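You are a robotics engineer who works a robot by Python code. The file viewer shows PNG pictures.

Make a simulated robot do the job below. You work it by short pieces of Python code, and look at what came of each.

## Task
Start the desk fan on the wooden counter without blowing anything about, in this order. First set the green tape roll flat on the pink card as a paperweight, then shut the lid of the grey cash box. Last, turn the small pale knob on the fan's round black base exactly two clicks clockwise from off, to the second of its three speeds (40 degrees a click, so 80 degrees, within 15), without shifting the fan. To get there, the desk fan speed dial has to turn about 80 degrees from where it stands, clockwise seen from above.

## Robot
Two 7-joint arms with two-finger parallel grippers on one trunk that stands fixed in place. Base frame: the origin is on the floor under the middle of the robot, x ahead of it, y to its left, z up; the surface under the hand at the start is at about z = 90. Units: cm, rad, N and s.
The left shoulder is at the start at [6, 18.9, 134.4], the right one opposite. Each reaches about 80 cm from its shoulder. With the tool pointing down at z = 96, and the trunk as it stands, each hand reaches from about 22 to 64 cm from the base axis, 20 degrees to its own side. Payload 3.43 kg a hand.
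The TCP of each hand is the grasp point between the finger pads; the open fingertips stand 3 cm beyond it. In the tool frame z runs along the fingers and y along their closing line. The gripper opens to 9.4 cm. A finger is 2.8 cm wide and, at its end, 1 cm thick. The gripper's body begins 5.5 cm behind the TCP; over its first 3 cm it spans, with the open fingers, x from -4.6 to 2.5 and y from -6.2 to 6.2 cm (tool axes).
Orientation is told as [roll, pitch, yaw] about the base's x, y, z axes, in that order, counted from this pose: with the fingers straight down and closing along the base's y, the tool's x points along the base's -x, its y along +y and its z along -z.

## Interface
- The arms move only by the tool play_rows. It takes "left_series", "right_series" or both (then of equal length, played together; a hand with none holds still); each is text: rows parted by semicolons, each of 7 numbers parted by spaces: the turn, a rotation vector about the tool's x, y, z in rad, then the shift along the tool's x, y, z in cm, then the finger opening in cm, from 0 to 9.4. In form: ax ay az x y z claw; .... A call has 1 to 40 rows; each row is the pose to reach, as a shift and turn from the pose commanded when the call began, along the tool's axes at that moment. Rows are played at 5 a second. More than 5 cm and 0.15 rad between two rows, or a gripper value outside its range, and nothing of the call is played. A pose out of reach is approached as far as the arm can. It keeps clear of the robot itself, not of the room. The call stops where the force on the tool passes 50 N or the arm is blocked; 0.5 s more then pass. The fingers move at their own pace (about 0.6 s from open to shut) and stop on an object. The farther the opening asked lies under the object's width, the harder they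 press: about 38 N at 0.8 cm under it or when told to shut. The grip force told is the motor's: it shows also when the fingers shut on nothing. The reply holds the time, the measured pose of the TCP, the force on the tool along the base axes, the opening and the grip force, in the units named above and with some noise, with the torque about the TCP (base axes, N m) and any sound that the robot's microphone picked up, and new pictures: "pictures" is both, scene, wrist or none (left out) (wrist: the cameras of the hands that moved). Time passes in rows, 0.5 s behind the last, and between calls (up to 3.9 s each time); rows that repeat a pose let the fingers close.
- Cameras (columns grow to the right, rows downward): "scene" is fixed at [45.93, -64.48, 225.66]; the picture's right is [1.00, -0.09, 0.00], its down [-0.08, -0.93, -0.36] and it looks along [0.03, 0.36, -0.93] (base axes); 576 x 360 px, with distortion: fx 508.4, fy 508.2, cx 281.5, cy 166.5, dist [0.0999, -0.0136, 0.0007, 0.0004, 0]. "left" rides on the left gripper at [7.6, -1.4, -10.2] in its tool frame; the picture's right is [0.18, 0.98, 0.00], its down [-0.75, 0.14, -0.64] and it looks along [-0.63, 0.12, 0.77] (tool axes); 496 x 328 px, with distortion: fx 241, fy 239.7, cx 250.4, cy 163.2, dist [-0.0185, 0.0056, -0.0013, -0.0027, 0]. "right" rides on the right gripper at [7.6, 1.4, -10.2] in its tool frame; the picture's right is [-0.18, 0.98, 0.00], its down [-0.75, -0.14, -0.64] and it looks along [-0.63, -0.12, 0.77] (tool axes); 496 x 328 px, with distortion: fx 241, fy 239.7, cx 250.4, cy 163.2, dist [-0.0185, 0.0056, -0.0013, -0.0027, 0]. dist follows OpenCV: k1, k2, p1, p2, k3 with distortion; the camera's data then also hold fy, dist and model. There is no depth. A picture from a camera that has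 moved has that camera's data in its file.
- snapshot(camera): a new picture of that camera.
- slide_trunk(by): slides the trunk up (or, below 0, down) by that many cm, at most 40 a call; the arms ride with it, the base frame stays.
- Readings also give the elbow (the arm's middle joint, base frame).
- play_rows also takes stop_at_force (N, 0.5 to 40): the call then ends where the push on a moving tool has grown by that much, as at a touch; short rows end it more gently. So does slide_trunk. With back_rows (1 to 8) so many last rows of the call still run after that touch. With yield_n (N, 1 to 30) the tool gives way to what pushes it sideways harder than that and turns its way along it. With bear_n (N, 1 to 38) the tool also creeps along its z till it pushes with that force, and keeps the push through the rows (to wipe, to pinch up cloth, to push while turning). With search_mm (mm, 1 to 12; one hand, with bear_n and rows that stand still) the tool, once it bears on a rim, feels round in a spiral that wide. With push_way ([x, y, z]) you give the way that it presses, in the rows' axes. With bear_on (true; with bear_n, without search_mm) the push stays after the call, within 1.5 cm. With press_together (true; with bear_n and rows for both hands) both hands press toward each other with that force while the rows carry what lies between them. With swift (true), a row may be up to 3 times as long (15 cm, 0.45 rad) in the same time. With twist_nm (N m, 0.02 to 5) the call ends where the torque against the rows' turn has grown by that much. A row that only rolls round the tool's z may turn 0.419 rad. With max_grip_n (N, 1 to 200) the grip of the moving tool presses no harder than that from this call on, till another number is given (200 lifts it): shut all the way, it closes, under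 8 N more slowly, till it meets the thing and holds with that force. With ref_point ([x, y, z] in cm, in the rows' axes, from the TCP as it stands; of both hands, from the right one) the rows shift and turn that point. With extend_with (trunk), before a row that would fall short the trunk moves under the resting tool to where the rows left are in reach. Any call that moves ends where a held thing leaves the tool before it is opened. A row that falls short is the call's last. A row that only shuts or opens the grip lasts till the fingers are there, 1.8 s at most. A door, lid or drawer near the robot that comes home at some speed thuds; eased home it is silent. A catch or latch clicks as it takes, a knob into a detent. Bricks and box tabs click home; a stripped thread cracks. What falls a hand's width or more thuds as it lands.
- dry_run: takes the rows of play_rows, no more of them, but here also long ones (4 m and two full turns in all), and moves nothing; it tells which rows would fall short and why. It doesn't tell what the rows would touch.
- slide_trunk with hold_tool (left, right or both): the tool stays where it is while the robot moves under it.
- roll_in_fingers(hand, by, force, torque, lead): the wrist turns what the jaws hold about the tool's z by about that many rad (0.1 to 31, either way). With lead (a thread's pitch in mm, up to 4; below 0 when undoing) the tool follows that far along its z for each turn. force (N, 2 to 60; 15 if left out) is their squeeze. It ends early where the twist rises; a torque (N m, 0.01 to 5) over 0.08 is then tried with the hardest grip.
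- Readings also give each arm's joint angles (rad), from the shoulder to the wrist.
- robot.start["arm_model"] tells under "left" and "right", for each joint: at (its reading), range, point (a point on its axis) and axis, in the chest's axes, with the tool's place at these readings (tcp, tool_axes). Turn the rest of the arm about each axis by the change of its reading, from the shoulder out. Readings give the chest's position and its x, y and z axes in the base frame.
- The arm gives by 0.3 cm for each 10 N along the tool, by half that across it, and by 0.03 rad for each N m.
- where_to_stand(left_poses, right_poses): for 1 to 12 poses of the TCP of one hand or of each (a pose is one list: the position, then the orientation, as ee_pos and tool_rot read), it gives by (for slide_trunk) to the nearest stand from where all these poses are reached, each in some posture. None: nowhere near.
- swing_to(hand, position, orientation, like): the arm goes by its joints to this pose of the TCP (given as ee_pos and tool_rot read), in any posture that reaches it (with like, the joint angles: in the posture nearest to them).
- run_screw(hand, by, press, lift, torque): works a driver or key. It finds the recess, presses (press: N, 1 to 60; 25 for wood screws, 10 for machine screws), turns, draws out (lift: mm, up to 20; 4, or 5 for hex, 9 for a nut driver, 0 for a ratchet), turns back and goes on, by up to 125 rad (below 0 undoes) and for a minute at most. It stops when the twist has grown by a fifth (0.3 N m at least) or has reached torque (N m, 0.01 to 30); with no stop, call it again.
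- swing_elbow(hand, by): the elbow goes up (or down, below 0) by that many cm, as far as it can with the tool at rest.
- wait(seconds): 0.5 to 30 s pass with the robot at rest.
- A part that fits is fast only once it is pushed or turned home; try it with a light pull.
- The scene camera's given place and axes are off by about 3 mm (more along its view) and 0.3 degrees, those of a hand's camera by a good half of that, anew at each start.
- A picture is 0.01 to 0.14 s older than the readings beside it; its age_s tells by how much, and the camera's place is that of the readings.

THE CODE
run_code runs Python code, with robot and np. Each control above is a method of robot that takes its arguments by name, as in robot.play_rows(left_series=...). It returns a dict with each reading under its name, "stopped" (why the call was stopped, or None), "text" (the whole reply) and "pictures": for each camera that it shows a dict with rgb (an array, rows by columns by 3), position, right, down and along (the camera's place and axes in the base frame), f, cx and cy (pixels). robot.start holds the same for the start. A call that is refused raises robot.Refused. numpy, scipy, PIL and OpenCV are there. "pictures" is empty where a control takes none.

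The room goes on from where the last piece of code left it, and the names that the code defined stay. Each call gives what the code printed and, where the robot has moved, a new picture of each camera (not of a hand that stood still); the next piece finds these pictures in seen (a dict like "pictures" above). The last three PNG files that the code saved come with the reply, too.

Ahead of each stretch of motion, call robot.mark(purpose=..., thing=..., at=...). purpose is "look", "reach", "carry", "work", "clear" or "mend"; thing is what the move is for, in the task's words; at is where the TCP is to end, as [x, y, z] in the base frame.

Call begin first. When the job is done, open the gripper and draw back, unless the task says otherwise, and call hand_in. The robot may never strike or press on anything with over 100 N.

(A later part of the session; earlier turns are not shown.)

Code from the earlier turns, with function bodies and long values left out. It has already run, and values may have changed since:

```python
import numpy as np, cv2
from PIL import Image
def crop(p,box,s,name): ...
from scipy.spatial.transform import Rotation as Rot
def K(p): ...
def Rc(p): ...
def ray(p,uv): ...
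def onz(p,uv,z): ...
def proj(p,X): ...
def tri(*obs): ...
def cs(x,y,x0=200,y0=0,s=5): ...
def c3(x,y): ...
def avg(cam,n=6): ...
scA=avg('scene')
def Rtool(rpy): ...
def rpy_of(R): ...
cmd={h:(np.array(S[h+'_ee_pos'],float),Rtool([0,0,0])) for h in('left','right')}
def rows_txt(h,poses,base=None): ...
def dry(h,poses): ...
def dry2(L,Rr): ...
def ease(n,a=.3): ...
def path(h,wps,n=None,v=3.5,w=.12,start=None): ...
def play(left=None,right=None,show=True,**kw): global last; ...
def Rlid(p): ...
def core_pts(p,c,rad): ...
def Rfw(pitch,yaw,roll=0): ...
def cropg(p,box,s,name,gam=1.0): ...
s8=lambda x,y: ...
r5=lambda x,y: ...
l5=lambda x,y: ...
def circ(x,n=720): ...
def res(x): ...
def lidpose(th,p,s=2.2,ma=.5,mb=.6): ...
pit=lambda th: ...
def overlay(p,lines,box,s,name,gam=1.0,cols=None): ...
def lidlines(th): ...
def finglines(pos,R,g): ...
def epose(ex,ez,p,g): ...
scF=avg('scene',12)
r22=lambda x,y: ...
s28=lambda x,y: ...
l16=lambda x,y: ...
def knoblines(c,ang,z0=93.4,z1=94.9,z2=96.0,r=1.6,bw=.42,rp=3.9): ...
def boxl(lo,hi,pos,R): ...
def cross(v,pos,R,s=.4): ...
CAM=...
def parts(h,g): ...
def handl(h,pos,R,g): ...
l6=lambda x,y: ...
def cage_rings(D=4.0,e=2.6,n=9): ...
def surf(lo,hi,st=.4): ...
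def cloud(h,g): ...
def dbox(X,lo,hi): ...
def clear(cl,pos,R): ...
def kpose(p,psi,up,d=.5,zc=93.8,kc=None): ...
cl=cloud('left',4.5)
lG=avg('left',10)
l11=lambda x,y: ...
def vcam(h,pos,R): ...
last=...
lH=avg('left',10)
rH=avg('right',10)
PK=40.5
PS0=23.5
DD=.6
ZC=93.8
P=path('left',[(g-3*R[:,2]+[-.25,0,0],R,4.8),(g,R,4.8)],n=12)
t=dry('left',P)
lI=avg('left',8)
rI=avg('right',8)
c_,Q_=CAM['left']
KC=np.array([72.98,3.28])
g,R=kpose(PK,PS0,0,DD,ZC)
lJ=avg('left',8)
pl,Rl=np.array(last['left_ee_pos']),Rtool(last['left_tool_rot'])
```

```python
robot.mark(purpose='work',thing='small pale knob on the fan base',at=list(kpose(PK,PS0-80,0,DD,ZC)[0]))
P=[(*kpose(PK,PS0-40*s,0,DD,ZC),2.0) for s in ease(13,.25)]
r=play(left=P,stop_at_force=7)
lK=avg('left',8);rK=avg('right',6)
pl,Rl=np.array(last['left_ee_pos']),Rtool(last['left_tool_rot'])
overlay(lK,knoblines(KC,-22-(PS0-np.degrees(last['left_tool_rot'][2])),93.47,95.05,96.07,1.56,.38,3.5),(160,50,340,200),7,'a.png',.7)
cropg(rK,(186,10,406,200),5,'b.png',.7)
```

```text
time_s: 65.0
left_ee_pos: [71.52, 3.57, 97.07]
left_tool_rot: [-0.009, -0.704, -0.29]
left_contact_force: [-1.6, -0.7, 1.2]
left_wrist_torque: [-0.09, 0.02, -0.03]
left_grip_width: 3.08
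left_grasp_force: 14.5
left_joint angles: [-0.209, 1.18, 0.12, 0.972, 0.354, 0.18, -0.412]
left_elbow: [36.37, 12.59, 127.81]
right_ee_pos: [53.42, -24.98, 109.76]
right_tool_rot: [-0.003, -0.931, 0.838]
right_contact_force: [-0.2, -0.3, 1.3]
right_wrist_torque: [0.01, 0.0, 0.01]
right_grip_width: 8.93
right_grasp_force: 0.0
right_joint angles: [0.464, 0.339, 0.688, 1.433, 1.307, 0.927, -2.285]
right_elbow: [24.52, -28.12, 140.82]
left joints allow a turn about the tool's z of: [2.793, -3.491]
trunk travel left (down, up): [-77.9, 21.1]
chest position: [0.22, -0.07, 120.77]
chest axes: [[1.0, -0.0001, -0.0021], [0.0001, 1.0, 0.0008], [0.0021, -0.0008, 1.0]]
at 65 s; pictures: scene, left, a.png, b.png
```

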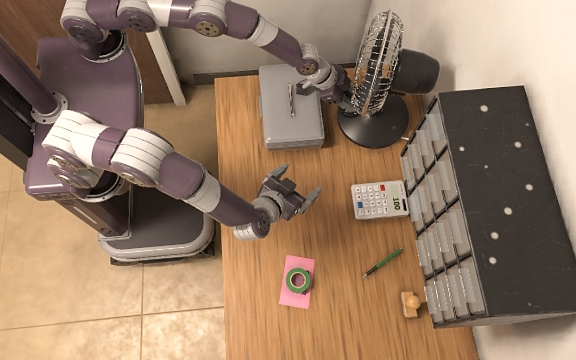

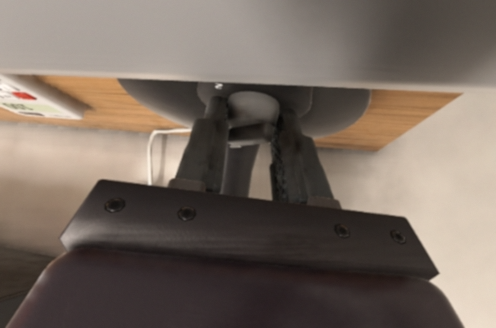

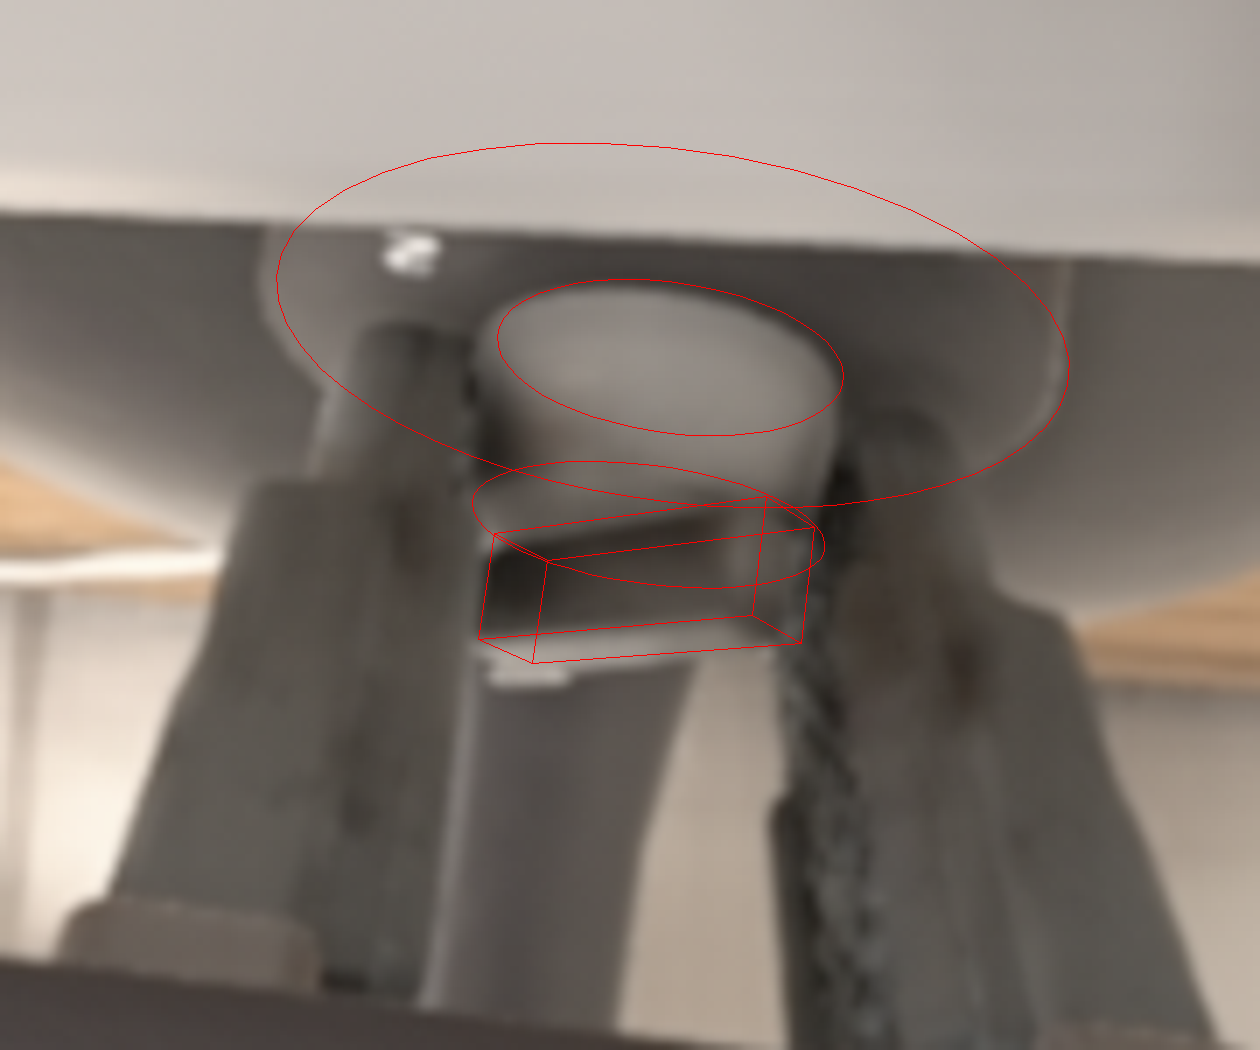

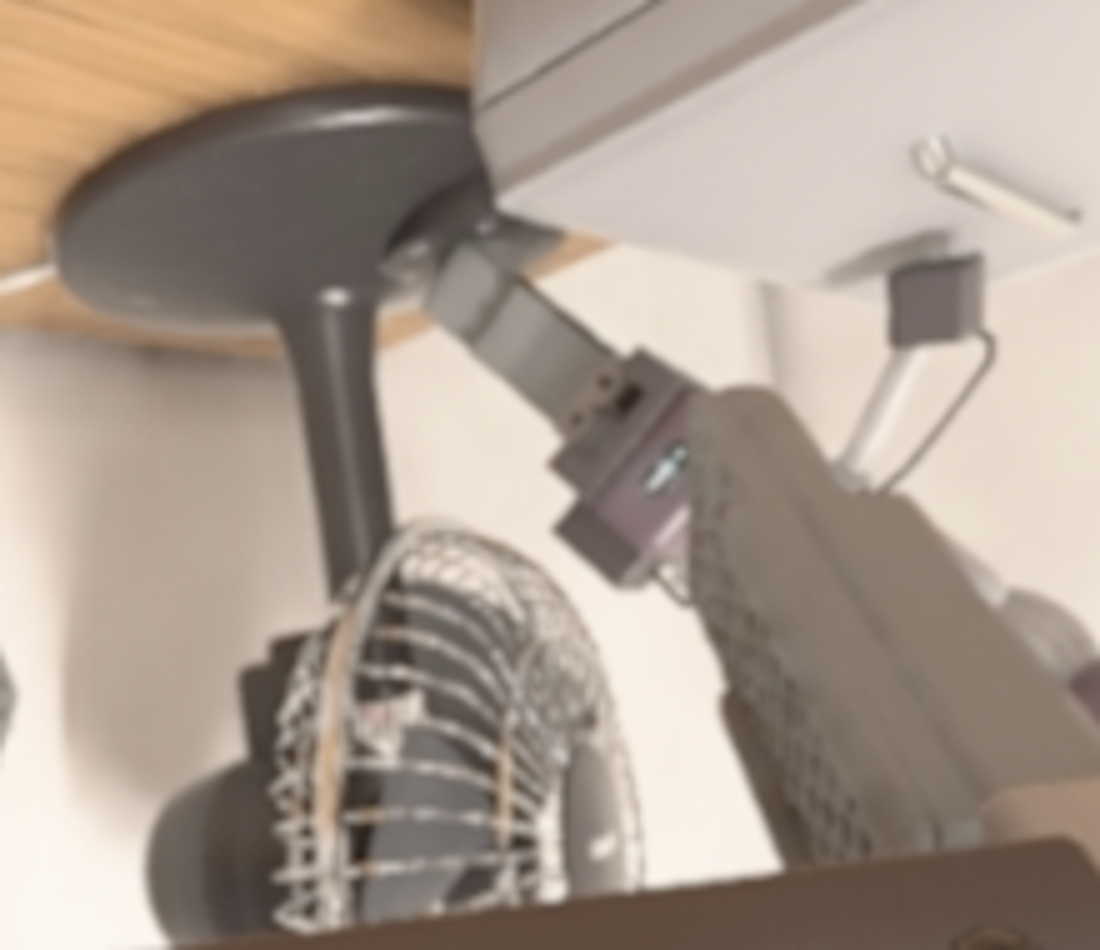

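```python
ss=ease(13,.25)
P=[(*kpose(PK,PS0-40-40.7*s,0,DD,ZC,kc=KC+s*np.array([-.03,-.03])),2.0) for s in ss]
t=dry('left',P);print(t)
if 'every row' in t: r=play(left=P,stop_at_force=7)
lL=avg('left',8);rL=avg('right',6)
overlay(lL,knoblines(KC,-22-(PS0-np.degrees(last['left_tool_rot'][2])),93.47,95.05,96.07,1.56,.38,3.5),(160,50,340,200),7,'a.png',.7)
cropg(rL,(186,10,406,200),5,'b.png',.7)
```

```text
every row is in reach
time_s: 68.0
left_ee_pos: [72.09, 4.5, 97.06]
left_tool_rot: [-0.012, -0.701, -0.947]
left_contact_force: [-1.4, -2.8, 0.9]
left_wrist_torque: [-0.02, -0.02, -0.03]
left_grip_width: 3.05
left_grasp_force: 14.0
left_joint angles: [-0.059, 1.491, 0.023, 0.426, 0.728, 0.866, -1.281]
left_elbow: [37.32, 16.99, 119.22]
right_ee_pos: [53.44, -25.0, 109.76]
right_tool_rot: [-0.003, -0.931, 0.838]
right_contact_force: [0.5, 0.0, 0.5]
right_wrist_torque: [-0.01, 0.01, -0.03]
right_grip_width: 8.93
right_grasp_force: 0.0
right_joint angles: [0.464, 0.332, 0.702, 1.422, 1.306, 0.927, -2.281]
right_elbow: [24.23, -28.25, 140.9]
left joints allow a turn about the tool's z of: [1.745, -4.189]
trunk travel left (down, up): [-77.9, 21.1]
chest position: [0.24, -0.08, 120.77]
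chest axes: [[1.0, 0.0, -0.0023], [0.0, 1.0, 0.001], [0.0023, -0.001, 1.0]]
heard: click
stopped in row 13 (left hand): the force on the tool changed by as much as was asked; the commanded pose now lies on the row's line, as far along as the tool got
at 75 s; pictures: scene, left, a.png, b.png
```

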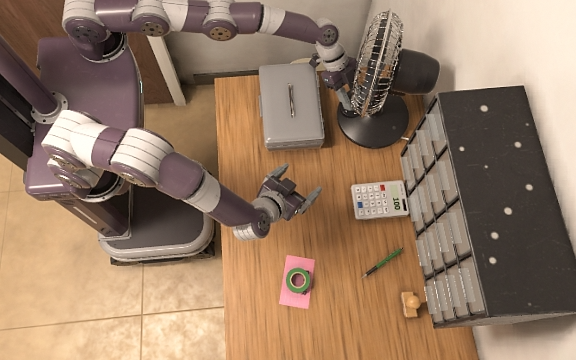

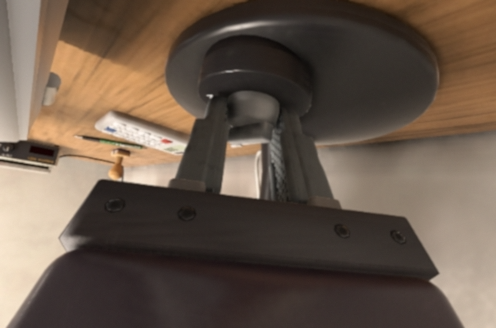

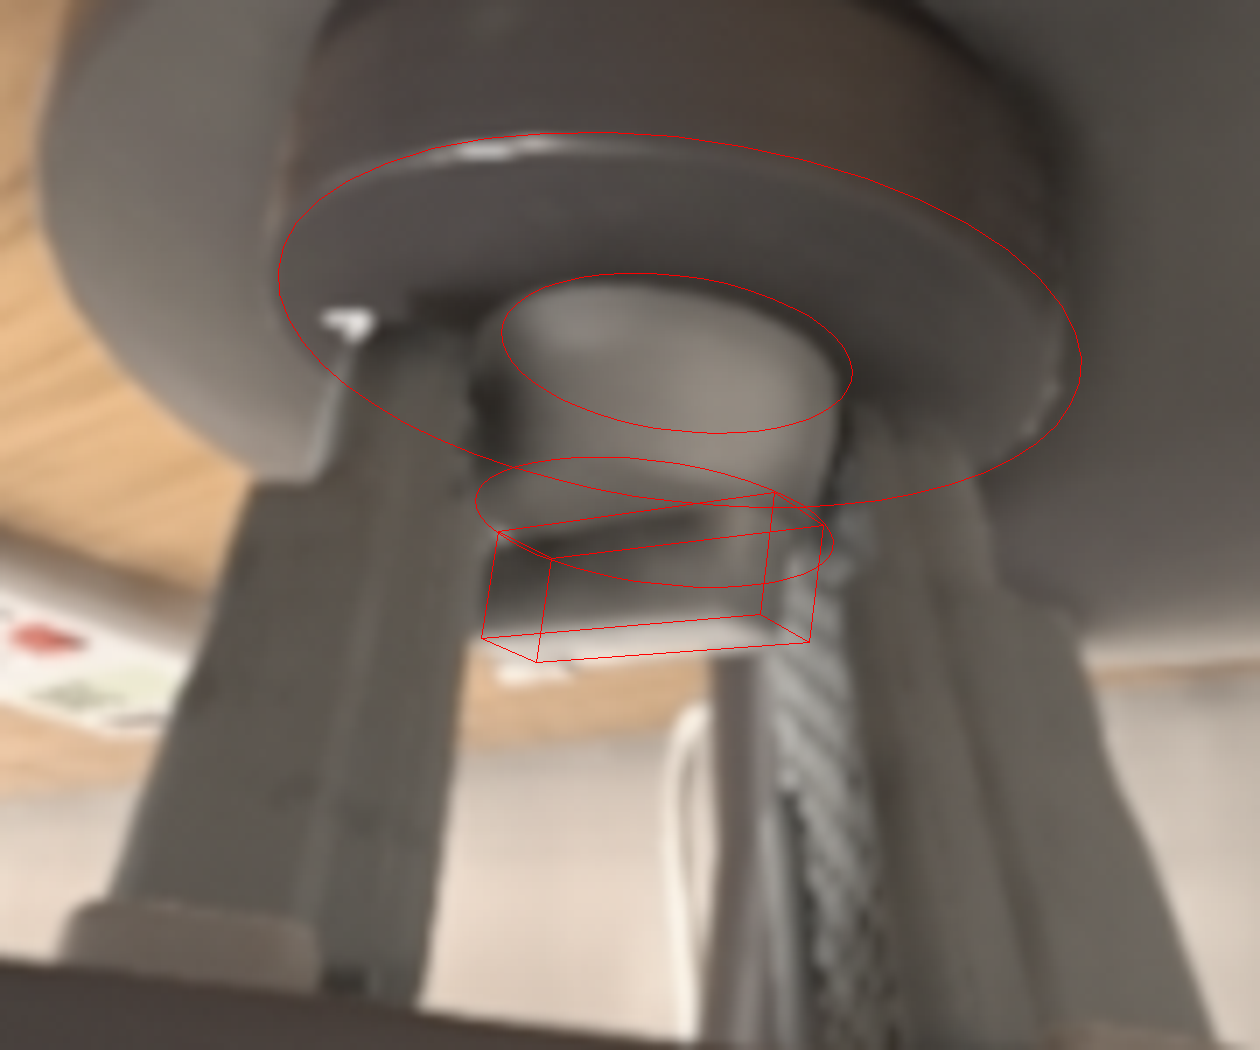

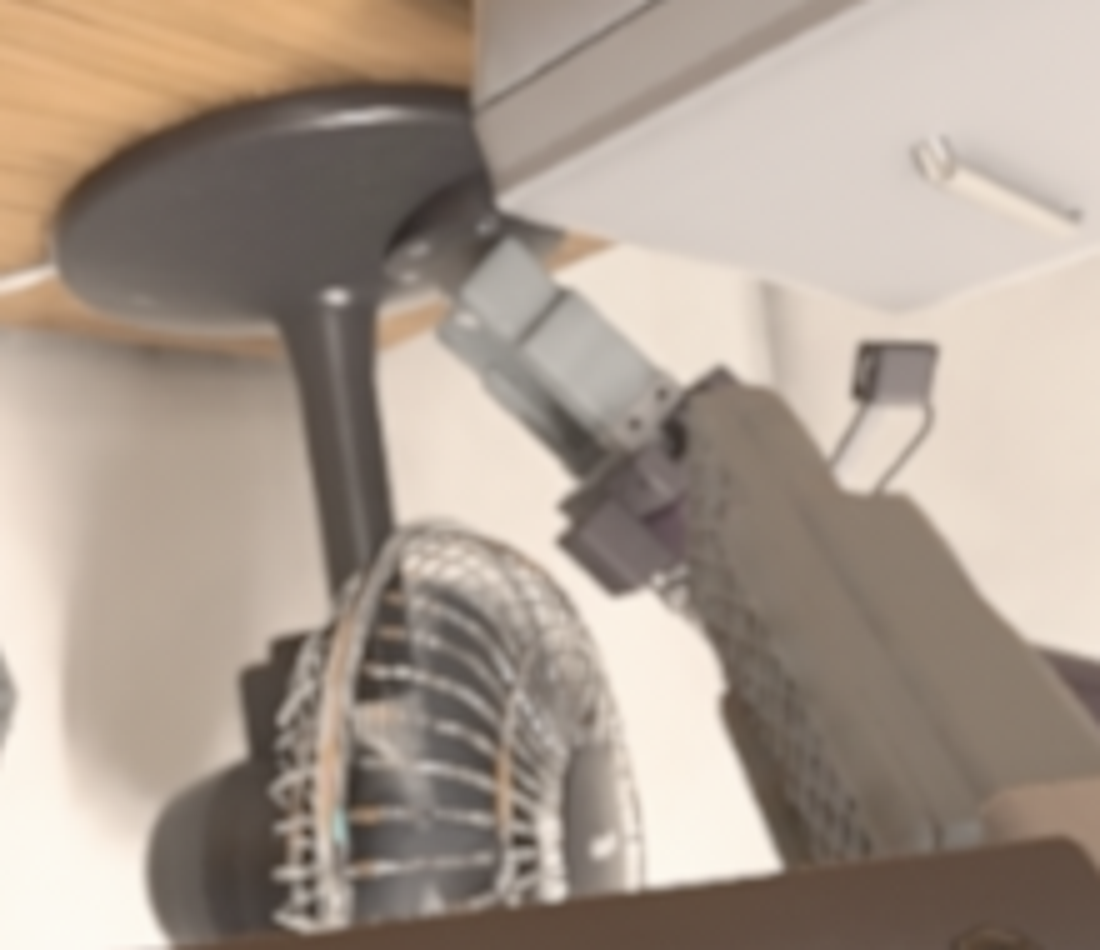

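```python
def enh(p,box,s):
    a=np.asarray(p['rgb'],float)[box[1]:box[3],box[0]:box[2]]; a=np.sqrt(a); lo,hi=np.percentile(a,[.5,92]); a=np.clip((a-lo)/(hi-lo),0,1)
    return cv2.resize((a*255).astype(np.uint8),None,fx=s,fy=s,interpolation=cv2.INTER_CUBIC)
Image.fromarray(np.vstack([enh(p,(218,114,288,152),12) for p in(lJ,lK,lL)])).save('a.png')
scL=avg('scene',10)
Image.fromarray(np.hstack([enh(p,(335,85,371,121),18) for p in(scF,scL)])).save('b.png')
```

```text
at 81 s; pictures: a.png, b.png
```

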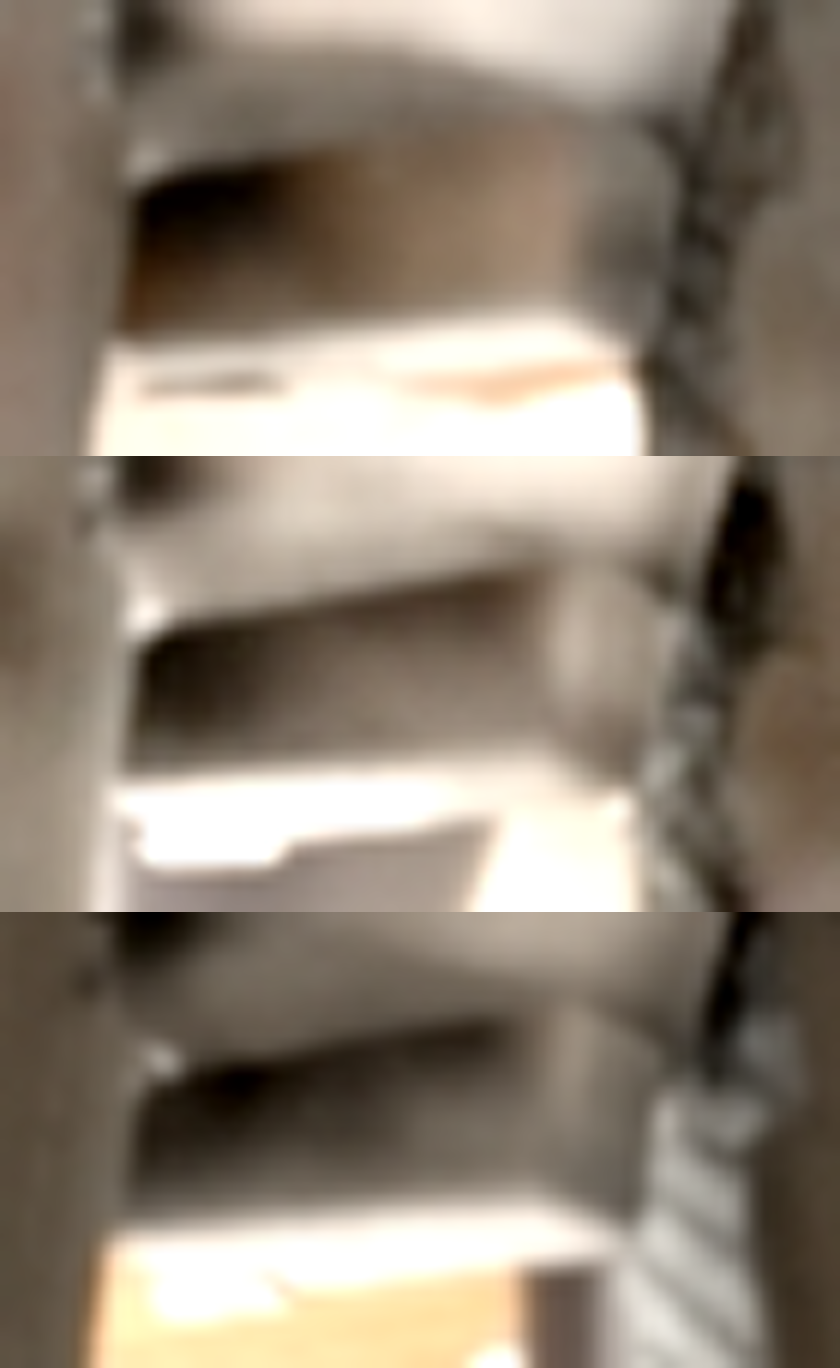

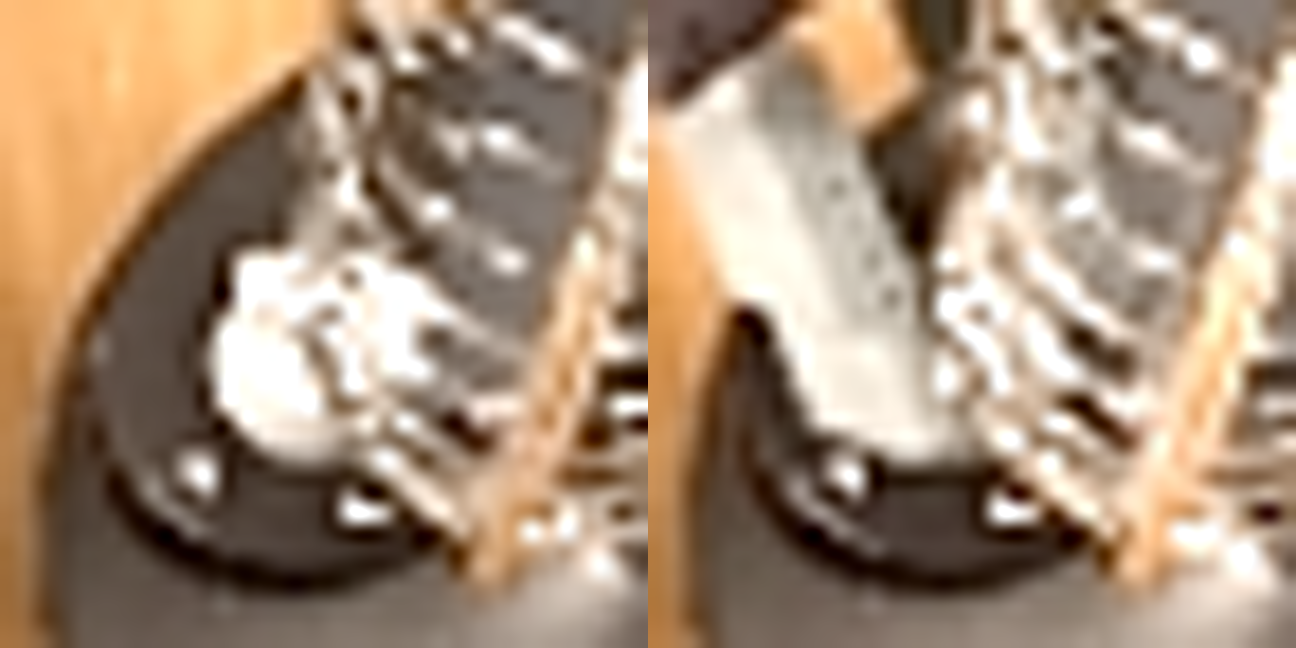

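```python
pl,Rl=cmd['left']
psi=last['left_tool_rot'][2]; e=np.array([np.cos(psi),np.sin(psi),0])
Cc=pl+Rl@np.array([1.4,0,3]); AX=Cc+.47*e; AX[2]=94.6; print(AX)
def more(a,dp=0):
    Q=Rot.from_euler('z',-np.radians(a)).as_matrix()@Rot.from_rotvec(-np.radians(dp)*Rl[:,1]).as_matrix()
    return (AX+Q@(pl-AX),Q@Rl,2.0)
cl3=cloud('left',3.1)
for a,dp in((4,0),(6,0),(8,0),(6,1.5),(7,2),(8,2),(8,3)):
    print(a,dp,rpy_of(more(a,dp)[1]),clear(cl3,*more(a,dp)[:2]),dry('left',[more(a*s,dp*s) for s in(.25,.5,.75,1)])[:200])
```

```text
[72.841  3.395 94.6  ]
4 0 [-0.012 -0.701 -1.017] ((0.82, 'motor'), (1.16, 'cam')) every row is in reach
6 0 [-0.012 -0.701 -1.052] ((0.76, 'motor'), (1.22, 'cam')) every row is in reach
8 0 [-0.012 -0.701 -1.087] ((0.7, 'motor'), (1.34, 'cam')) left hand would fall short: row 4 (row 4: joint 6 at its end (1 is at the shoulder); short by 0.4 cm and 0.07 rad; no clear posture reaches the last pose from here; it does with the tool turned by [0.
6 1.5 [-0.012 -0.727 -1.051] ((0.97, 'motor'), (0.86, 'cam')) every row is in reach
7 2 [-0.012 -0.736 -1.069] ((1.0, 'motor'), (0.78, 'cam')) every row is in reach
8 2 [-0.012 -0.736 -1.086] ((0.96, 'motor'), (0.84, 'cam')) left hand would fall short: row 4 (row 4: joint 6 at its end (1 is at the shoulder); short by 0.3 cm and 0.07 rad; no clear posture reaches the last pose from here; it does with the tool turned by [0.
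8 3 [-0.013 -0.753 -1.086] ((1.1, 'motor'), (0.57, 'cam')) left hand would fall short: row 4 (row 4: joint 6 at its end (1 is at the shoulder); short by 0.3 cm and 0.07 rad; the last pose is in reach with the trunk moved by -10.0 cm; with extend_with the robo
at 85 s; pictures: scene
```

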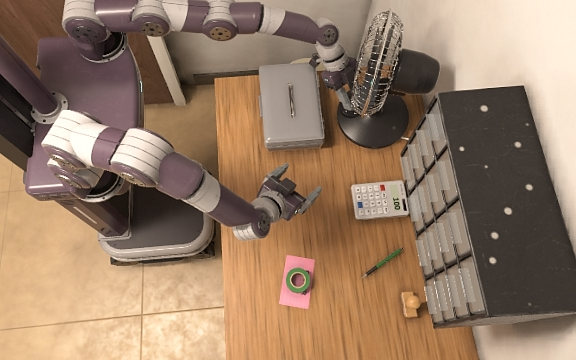

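```python
P=[more(4*s,1.2*s) for s in(.2,.5,.8,1)]
r=play(left=P,stop_at_force=6)
lM=avg('left',6)
p0,R0_=cmd['left']
robot.mark(purpose='clear',thing='small pale knob on the fan base',at=[55,24,116])
r=play(left=[(p0,R0_,4.8)])
lN=avg('left',8);rN=avg('right',8);scN=avg('scene',8)
Image.fromarray(np.vstack([enh(p,(218,114,288,152),12) for p in(lI,lM,lN)])).save('a.png')
Image.fromarray(np.hstack([enh(p,(335,85,371,121),18) for p in(scF,scN)])).save('b.png')
```

```text
time_s: 88.1
left_ee_pos: [72.01, 4.45, 96.94]
left_tool_rot: [-0.02, -0.717, -0.989]
left_contact_force: [-1.4, -1.8, 0.7]
left_wrist_torque: [-0.03, 0.04, -0.04]
left_grip_width: 3.05
left_grasp_force: 14.2
left_joint angles: [-0.047, 1.655, -0.154, 0.356, 0.721, 0.963, -1.276]
left_elbow: [38.04, 17.57, 116.9]
right_ee_pos: [53.43, -25.0, 109.76]
right_tool_rot: [-0.003, -0.931, 0.838]
right_contact_force: [0.4, -0.5, 0.2]
right_wrist_torque: [0.02, -0.02, 0.02]
right_grip_width: 8.93
right_grasp_force: 0.1
right_joint angles: [0.464, 0.332, 0.702, 1.424, 1.306, 0.929, -2.281]
right_elbow: [24.23, -28.25, 140.9]
left joints allow a turn about the tool's z of: [1.745, -4.189]
trunk travel left (down, up): [-77.9, 21.1]
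chest position: [0.25, -0.08, 120.76]
chest axes: [[1.0, 0.0, -0.0023], [0.0, 1.0, 0.0009], [0.0023, -0.0009, 1.0]]
stopped in row 4 (left hand): the force on the tool changed by as much as was asked; the commanded pose now lies on the row's line, as far along as the tool got
time_s: 91.9
left_ee_pos: [72.17, 4.47, 96.98]
left_tool_rot: [-0.013, -0.72, -0.994]
left_contact_force: [-0.2, 0.3, 0.4]
left_mean force: [-0.28, -0.51, -0.02]
left_wrist_torque: [0.02, -0.01, 0.0]
left_grip_width: 4.81
left_grasp_force: 0.0
left_joint angles: [-0.049, 1.625, -0.122, 0.374, 0.735, 0.944, -1.299]
left_elbow: [38.08, 17.5, 117.39]
right_ee_pos: [53.43, -24.97, 109.77]
right_tool_rot: [-0.003, -0.931, 0.838]
right_contact_force: [-0.1, -0.4, -0.5]
right_mean force: [0.09, 0.04, 0.1]
right_wrist_torque: [-0.03, -0.02, -0.04]
right_grip_width: 8.93
right_grasp_force: 0.0
right_joint angles: [0.464, 0.33, 0.702, 1.424, 1.306, 0.929, -2.281]
right_elbow: [24.23, -28.25, 140.9]
left joints allow a turn about the tool's z of: [1.745, -4.189]
trunk travel left (down, up): [-77.9, 21.1]
chest position: [0.42, 0.02, 120.54]
chest axes: [[1.0, 0.0001, -0.0025], [-0.0001, 1.0, 0.0006], [0.0025, -0.0006, 1.0]]
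at 103 s; pictures: scene, left, a.png, b.png
```

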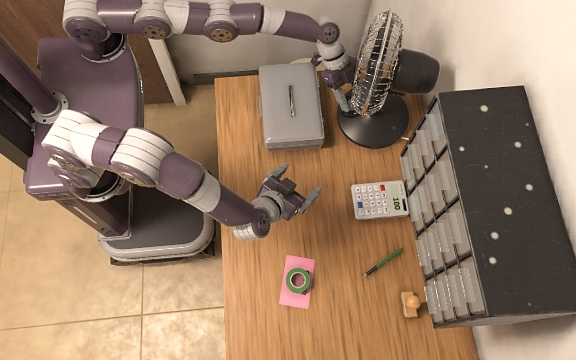

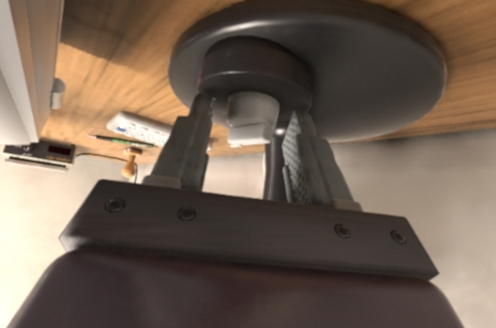

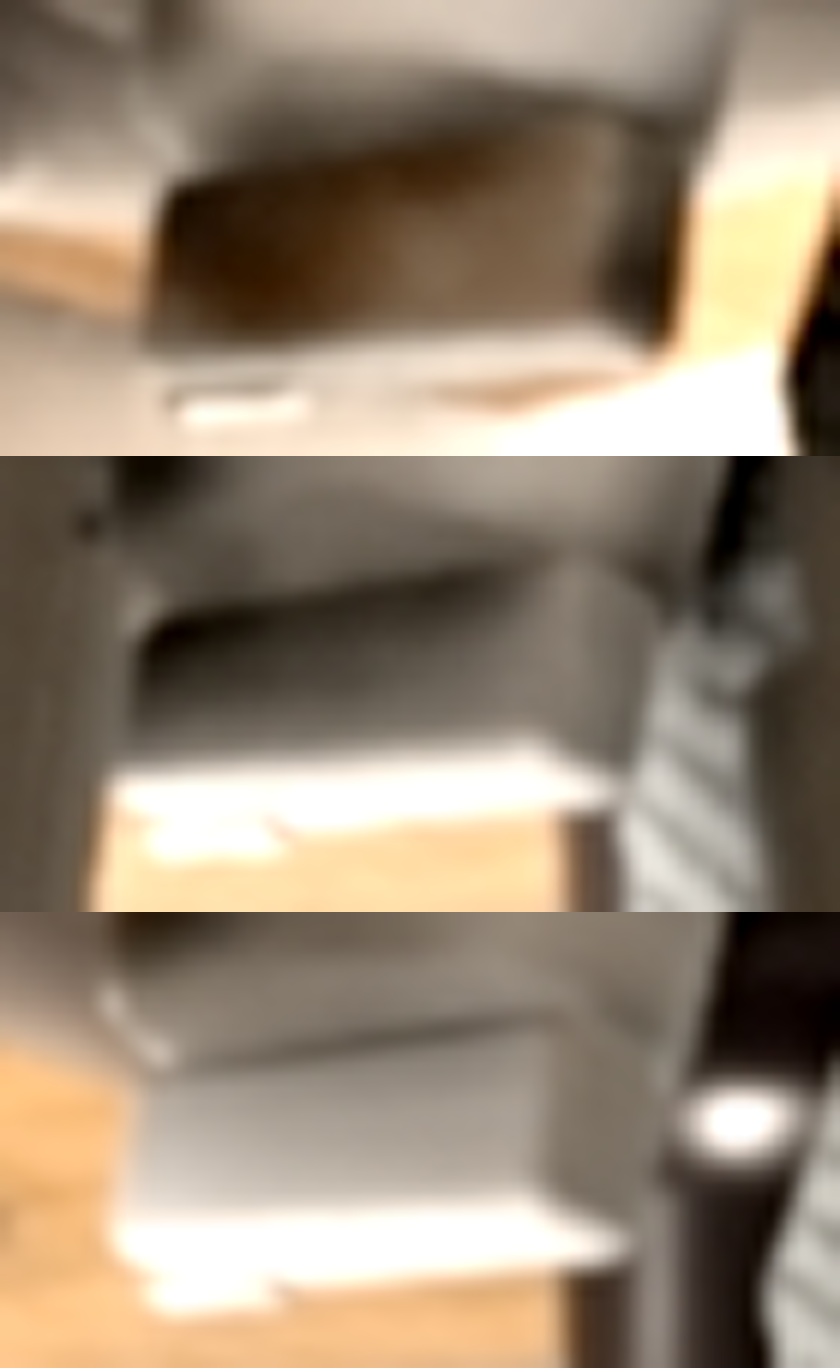

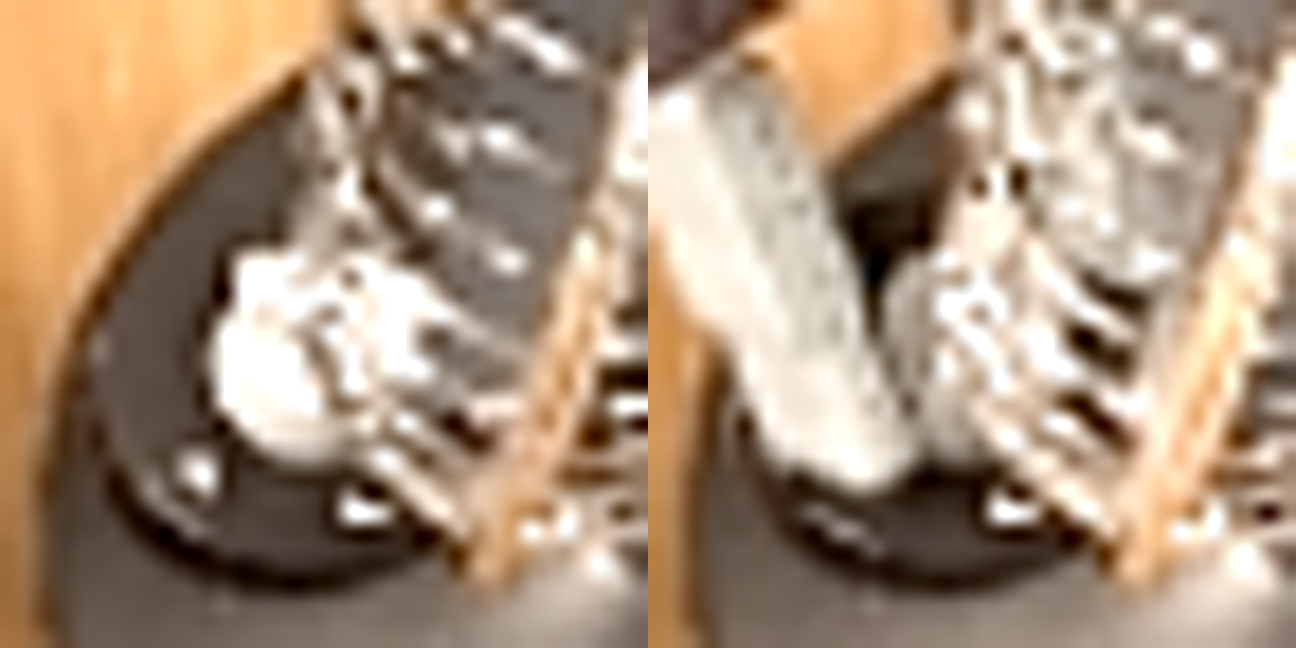

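```python
e12=lambda x,y:cs(x,y,218,114,12)
def barang(p,far,near,z=96.07):
    d=onz(p,far,z)-onz(p,near,z); return np.degrees(np.arctan2(d[1],d[0])).round(1),np.linalg.norm(d).round(2)
print(barang(lI,e12(160,188),e12(600,108),95.05),barang(lN,e12(135,1078-912),e12(555,1008-912),95.05))
overlay(rN,knoblines(KC,-102,93.47,95.05,96.07,1.56,.38,3.5)[3:],(258,45,306,90),18,'b.png',.8)
p0,R0_=cmd['left']
P=path('left',[(p0-3*R0_[:,2]+[-.5,0,0],Rfw(41,-55),4.8),(p0-10*R0_[:,2]+[-2.5,0,0],Rfw(41,-47),4.8)],n=9)
print([clear(cl,p_,R_) for p_,R_,_ in P])
t=dry('left',P);print(t)
if 'every row' in t: r=play(left=P)
lO=avg('left',8)
cropg(lO,(195,0,315,110),10,'a.png',.8)
```

```text
(np.float64(-16.7), np.float64(3.03)) (np.float64(-97.3), np.float64(2.94))
[((1.19, 'motor'), (1.08, 'cam')), ((1.59, 'motor'), (1.78, 'cam')), ((2.28, 'motor'), (2.79, 'cam')), ((99, ''), (3.11, 'finb')), ((99, ''), (3.01, 'finb')), ((99, ''), (3.13, 'tipb')), ((99, ''), (3.17, 'tipb')), ((99, ''), (3.53, 'tipb')), ((99, ''), (3.73, 'tipb'))]
every row is in reach
time_s: 108.1
left_ee_pos: [65.99, 10.02, 104.65]
left_tool_rot: [0.002, -0.716, -0.826]
left_contact_force: [-1.0, 0.0, -0.1]
left_wrist_torque: [0.0, -0.01, 0.03]
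left_grip_width: 4.81
left_grasp_force: 0.0
left_joint angles: [0.021, 0.829, 0.328, 1.112, 1.03, 0.611, -1.642]
left_elbow: [33.78, 19.4, 134.68]
right_ee_pos: [53.45, -24.76, 109.76]
right_tool_rot: [-0.003, -0.931, 0.838]
right_contact_force: [-1.1, 0.5, 0.2]
right_wrist_torque: [0.04, 0.02, -0.01]
right_grip_width: 8.93
right_grasp_force: 0.0
right_joint angles: [0.464, 0.314, 0.75, 1.386, 1.3, 0.929, -2.272]
right_elbow: [24.51, -28.03, 140.74]
left joints allow a turn about the tool's z of: [1.571, -4.712]
trunk travel left (down, up): [-77.9, 21.1]
chest position: [0.28, -0.03, 120.87]
chest axes: [[1.0, 0.0, -0.0023], [0.0, 1.0, 0.0005], [0.0023, -0.0005, 1.0]]
at 112 s; pictures: scene, left, b.png, a.png
```

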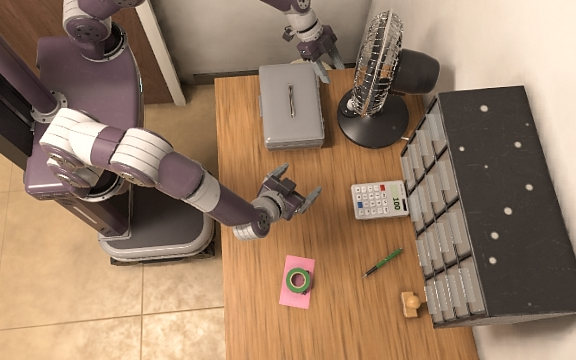

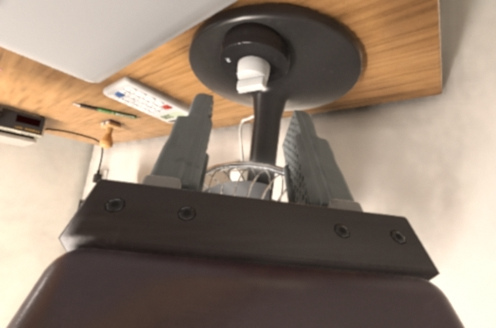

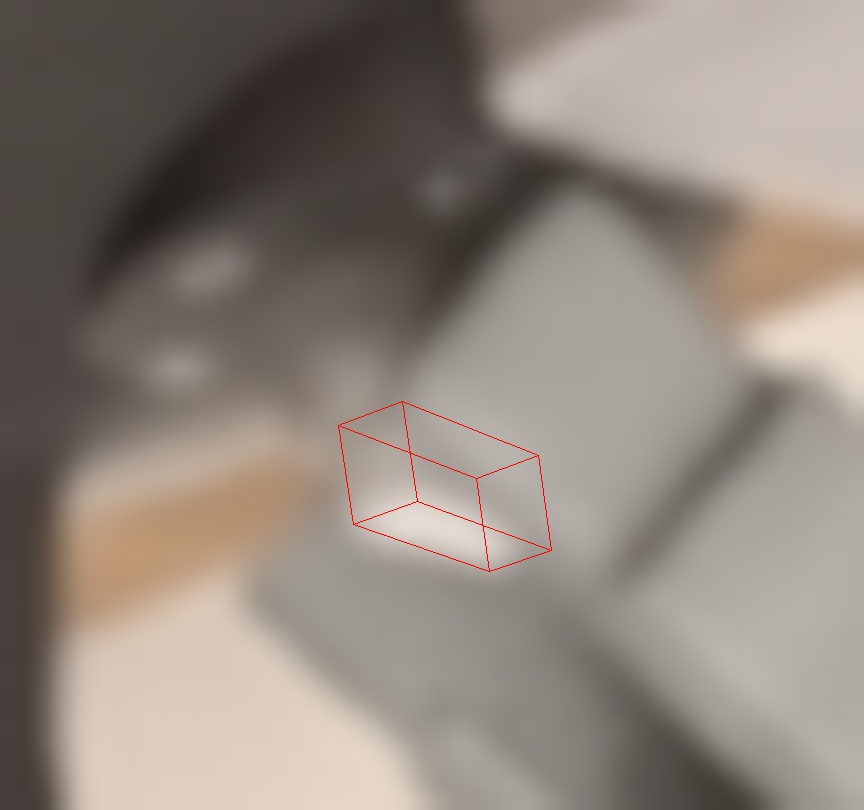

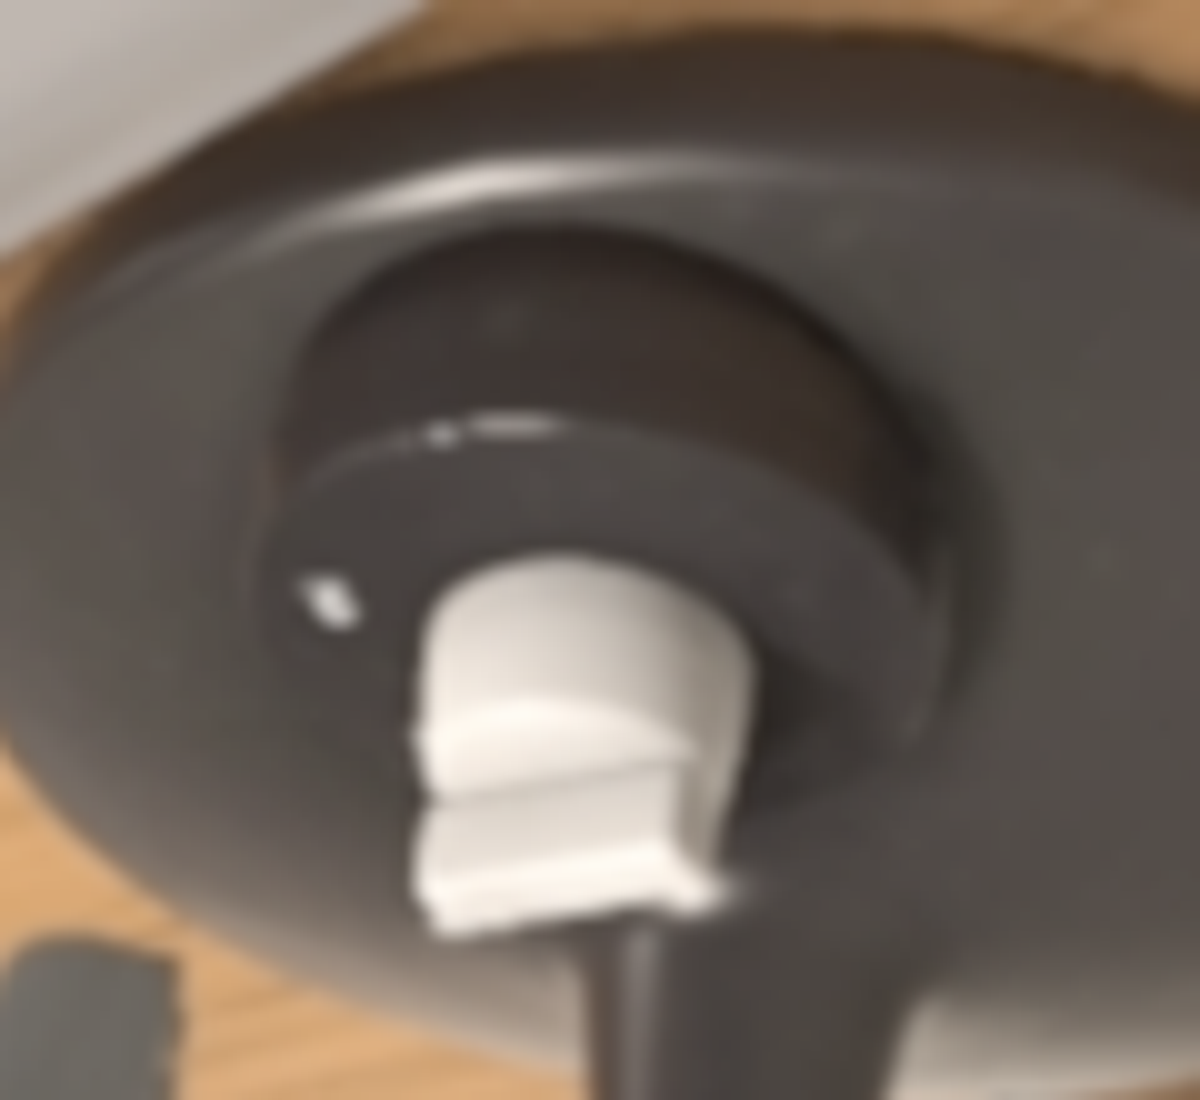

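```python
o10=lambda x,y:cs(x,y,195,0,10)
print('start',barang(lG,l11(328,795),l11(598,710),95.05),barang(lG,l11(340,955),l11(650,880)))
print('now',barang(lO,o10(432,803),o10(680,762),95.05),barang(lO,o10(440,938),o10(645,903)),barang(lO,o10(417,880),o10(665,845)))
scO=avg('scene',6)
def shift(box):
    a,b=[cv2.cvtColor(np.float32(p['rgb'][box[1]:box[3],box[0]:box[2]]),cv2.COLOR_RGB2GRAY) for p in(scA,scO)]
    return cv2.findTransformECC(a,b,np.eye(2,3,dtype=np.float32),cv2.MOTION_TRANSLATION)[1][:,2]
print('px shift fan base',shift((352,122,412,152)),'motor',shift((400,45,445,95)),'card',shift((274,296,314,314)),'calc',shift((346,176,412,224)))
Image.fromarray(np.hstack([cv2.resize(p['rgb'][0:330,210:450].astype(np.uint8),None,fx=3,fy=3,interpolation=cv2.INTER_CUBIC) for p in(scA,scO)])).save('a.png')
```

```text
start (np.float64(-20.7), np.float64(2.75)) (np.float64(-22.5), np.float64(3.13))
now (np.float64(-100.9), np.float64(2.82)) (np.float64(-97.5), np.float64(2.49)) (np.float64(-101.5), np.float64(2.76))
px shift fan base [1.75  0.176] motor [-0.048 -0.018] card [0.189 0.374] calc [ 0.145 -0.337]
at 116 s; pictures: a.png
```

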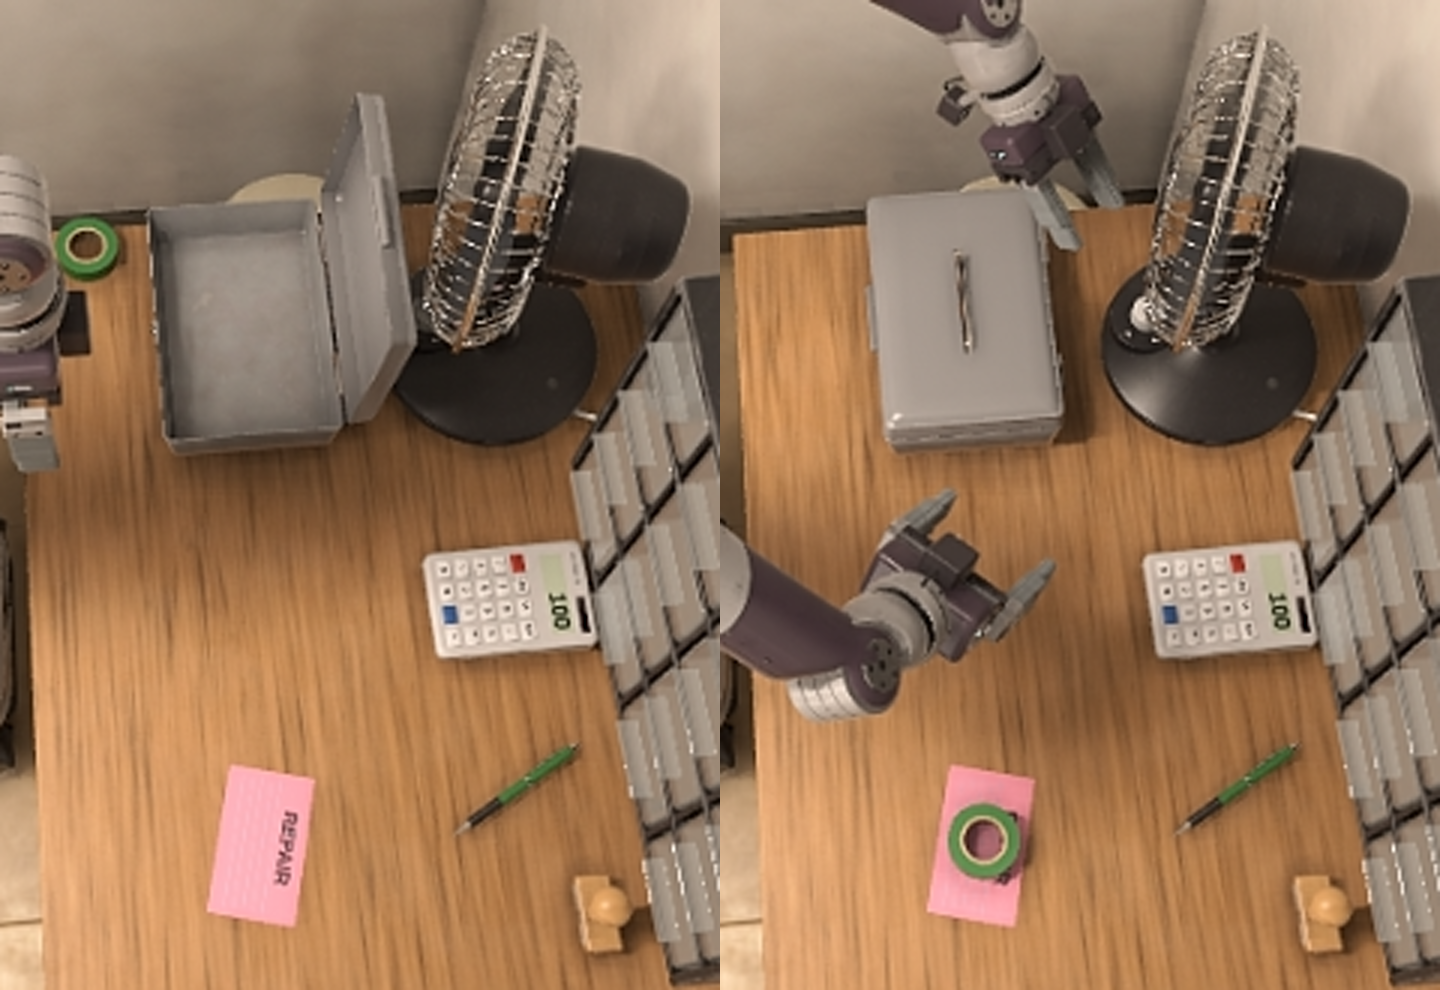

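```python
E=[55,21,116]
robot.mark(purpose='clear',thing='small pale knob on the fan base',at=E)
P=path('left',[(E,Rfw(35,-25),9.4)])
t=dry('left',P);print(t)
if 'every row' in t: r=play(left=P)
```

```text
every row is in reach
time_s: 119.0
left_ee_pos: [54.79, 21.09, 116.15]
left_tool_rot: [0.007, -0.62, -0.448]
left_contact_force: [-0.2, 1.0, 0.1]
left_wrist_torque: [0.01, -0.01, -0.02]
left_grip_width: 9.17
left_grasp_force: 0.0
left_joint angles: [0.188, 0.243, 0.347, 1.679, 0.819, 0.485, -1.297]
left_elbow: [21.28, 21.78, 147.79]
right_ee_pos: [53.46, -24.74, 109.75]
right_tool_rot: [-0.003, -0.931, 0.838]
right_contact_force: [-0.5, -0.2, -0.1]
right_wrist_torque: [-0.05, -0.04, 0.02]
right_grip_width: 8.93
right_grasp_force: 0.0
right_joint angles: [0.464, 0.318, 0.749, 1.384, 1.3, 0.929, -2.271]
right_elbow: [24.42, -27.89, 140.65]
left joints allow a turn about the tool's z of: [1.92, -4.189]
trunk travel left (down, up): [-77.9, 21.1]
chest position: [0.23, -0.05, 121.04]
chest axes: [[1.0, 0.0, -0.0017], [0.0, 1.0, 0.0003], [0.0017, -0.0003, 1.0]]
at 119 s; pictures: scene, left
```

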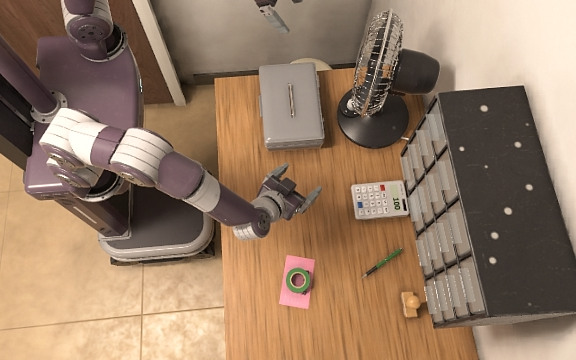

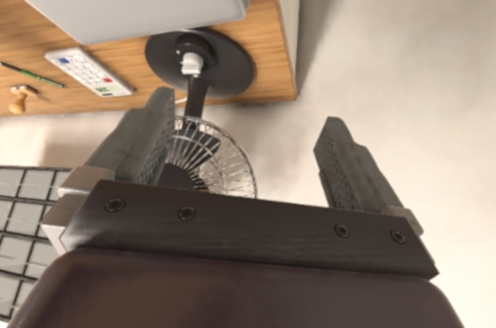

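Request:
hand_in()

```text
Handed in.
```

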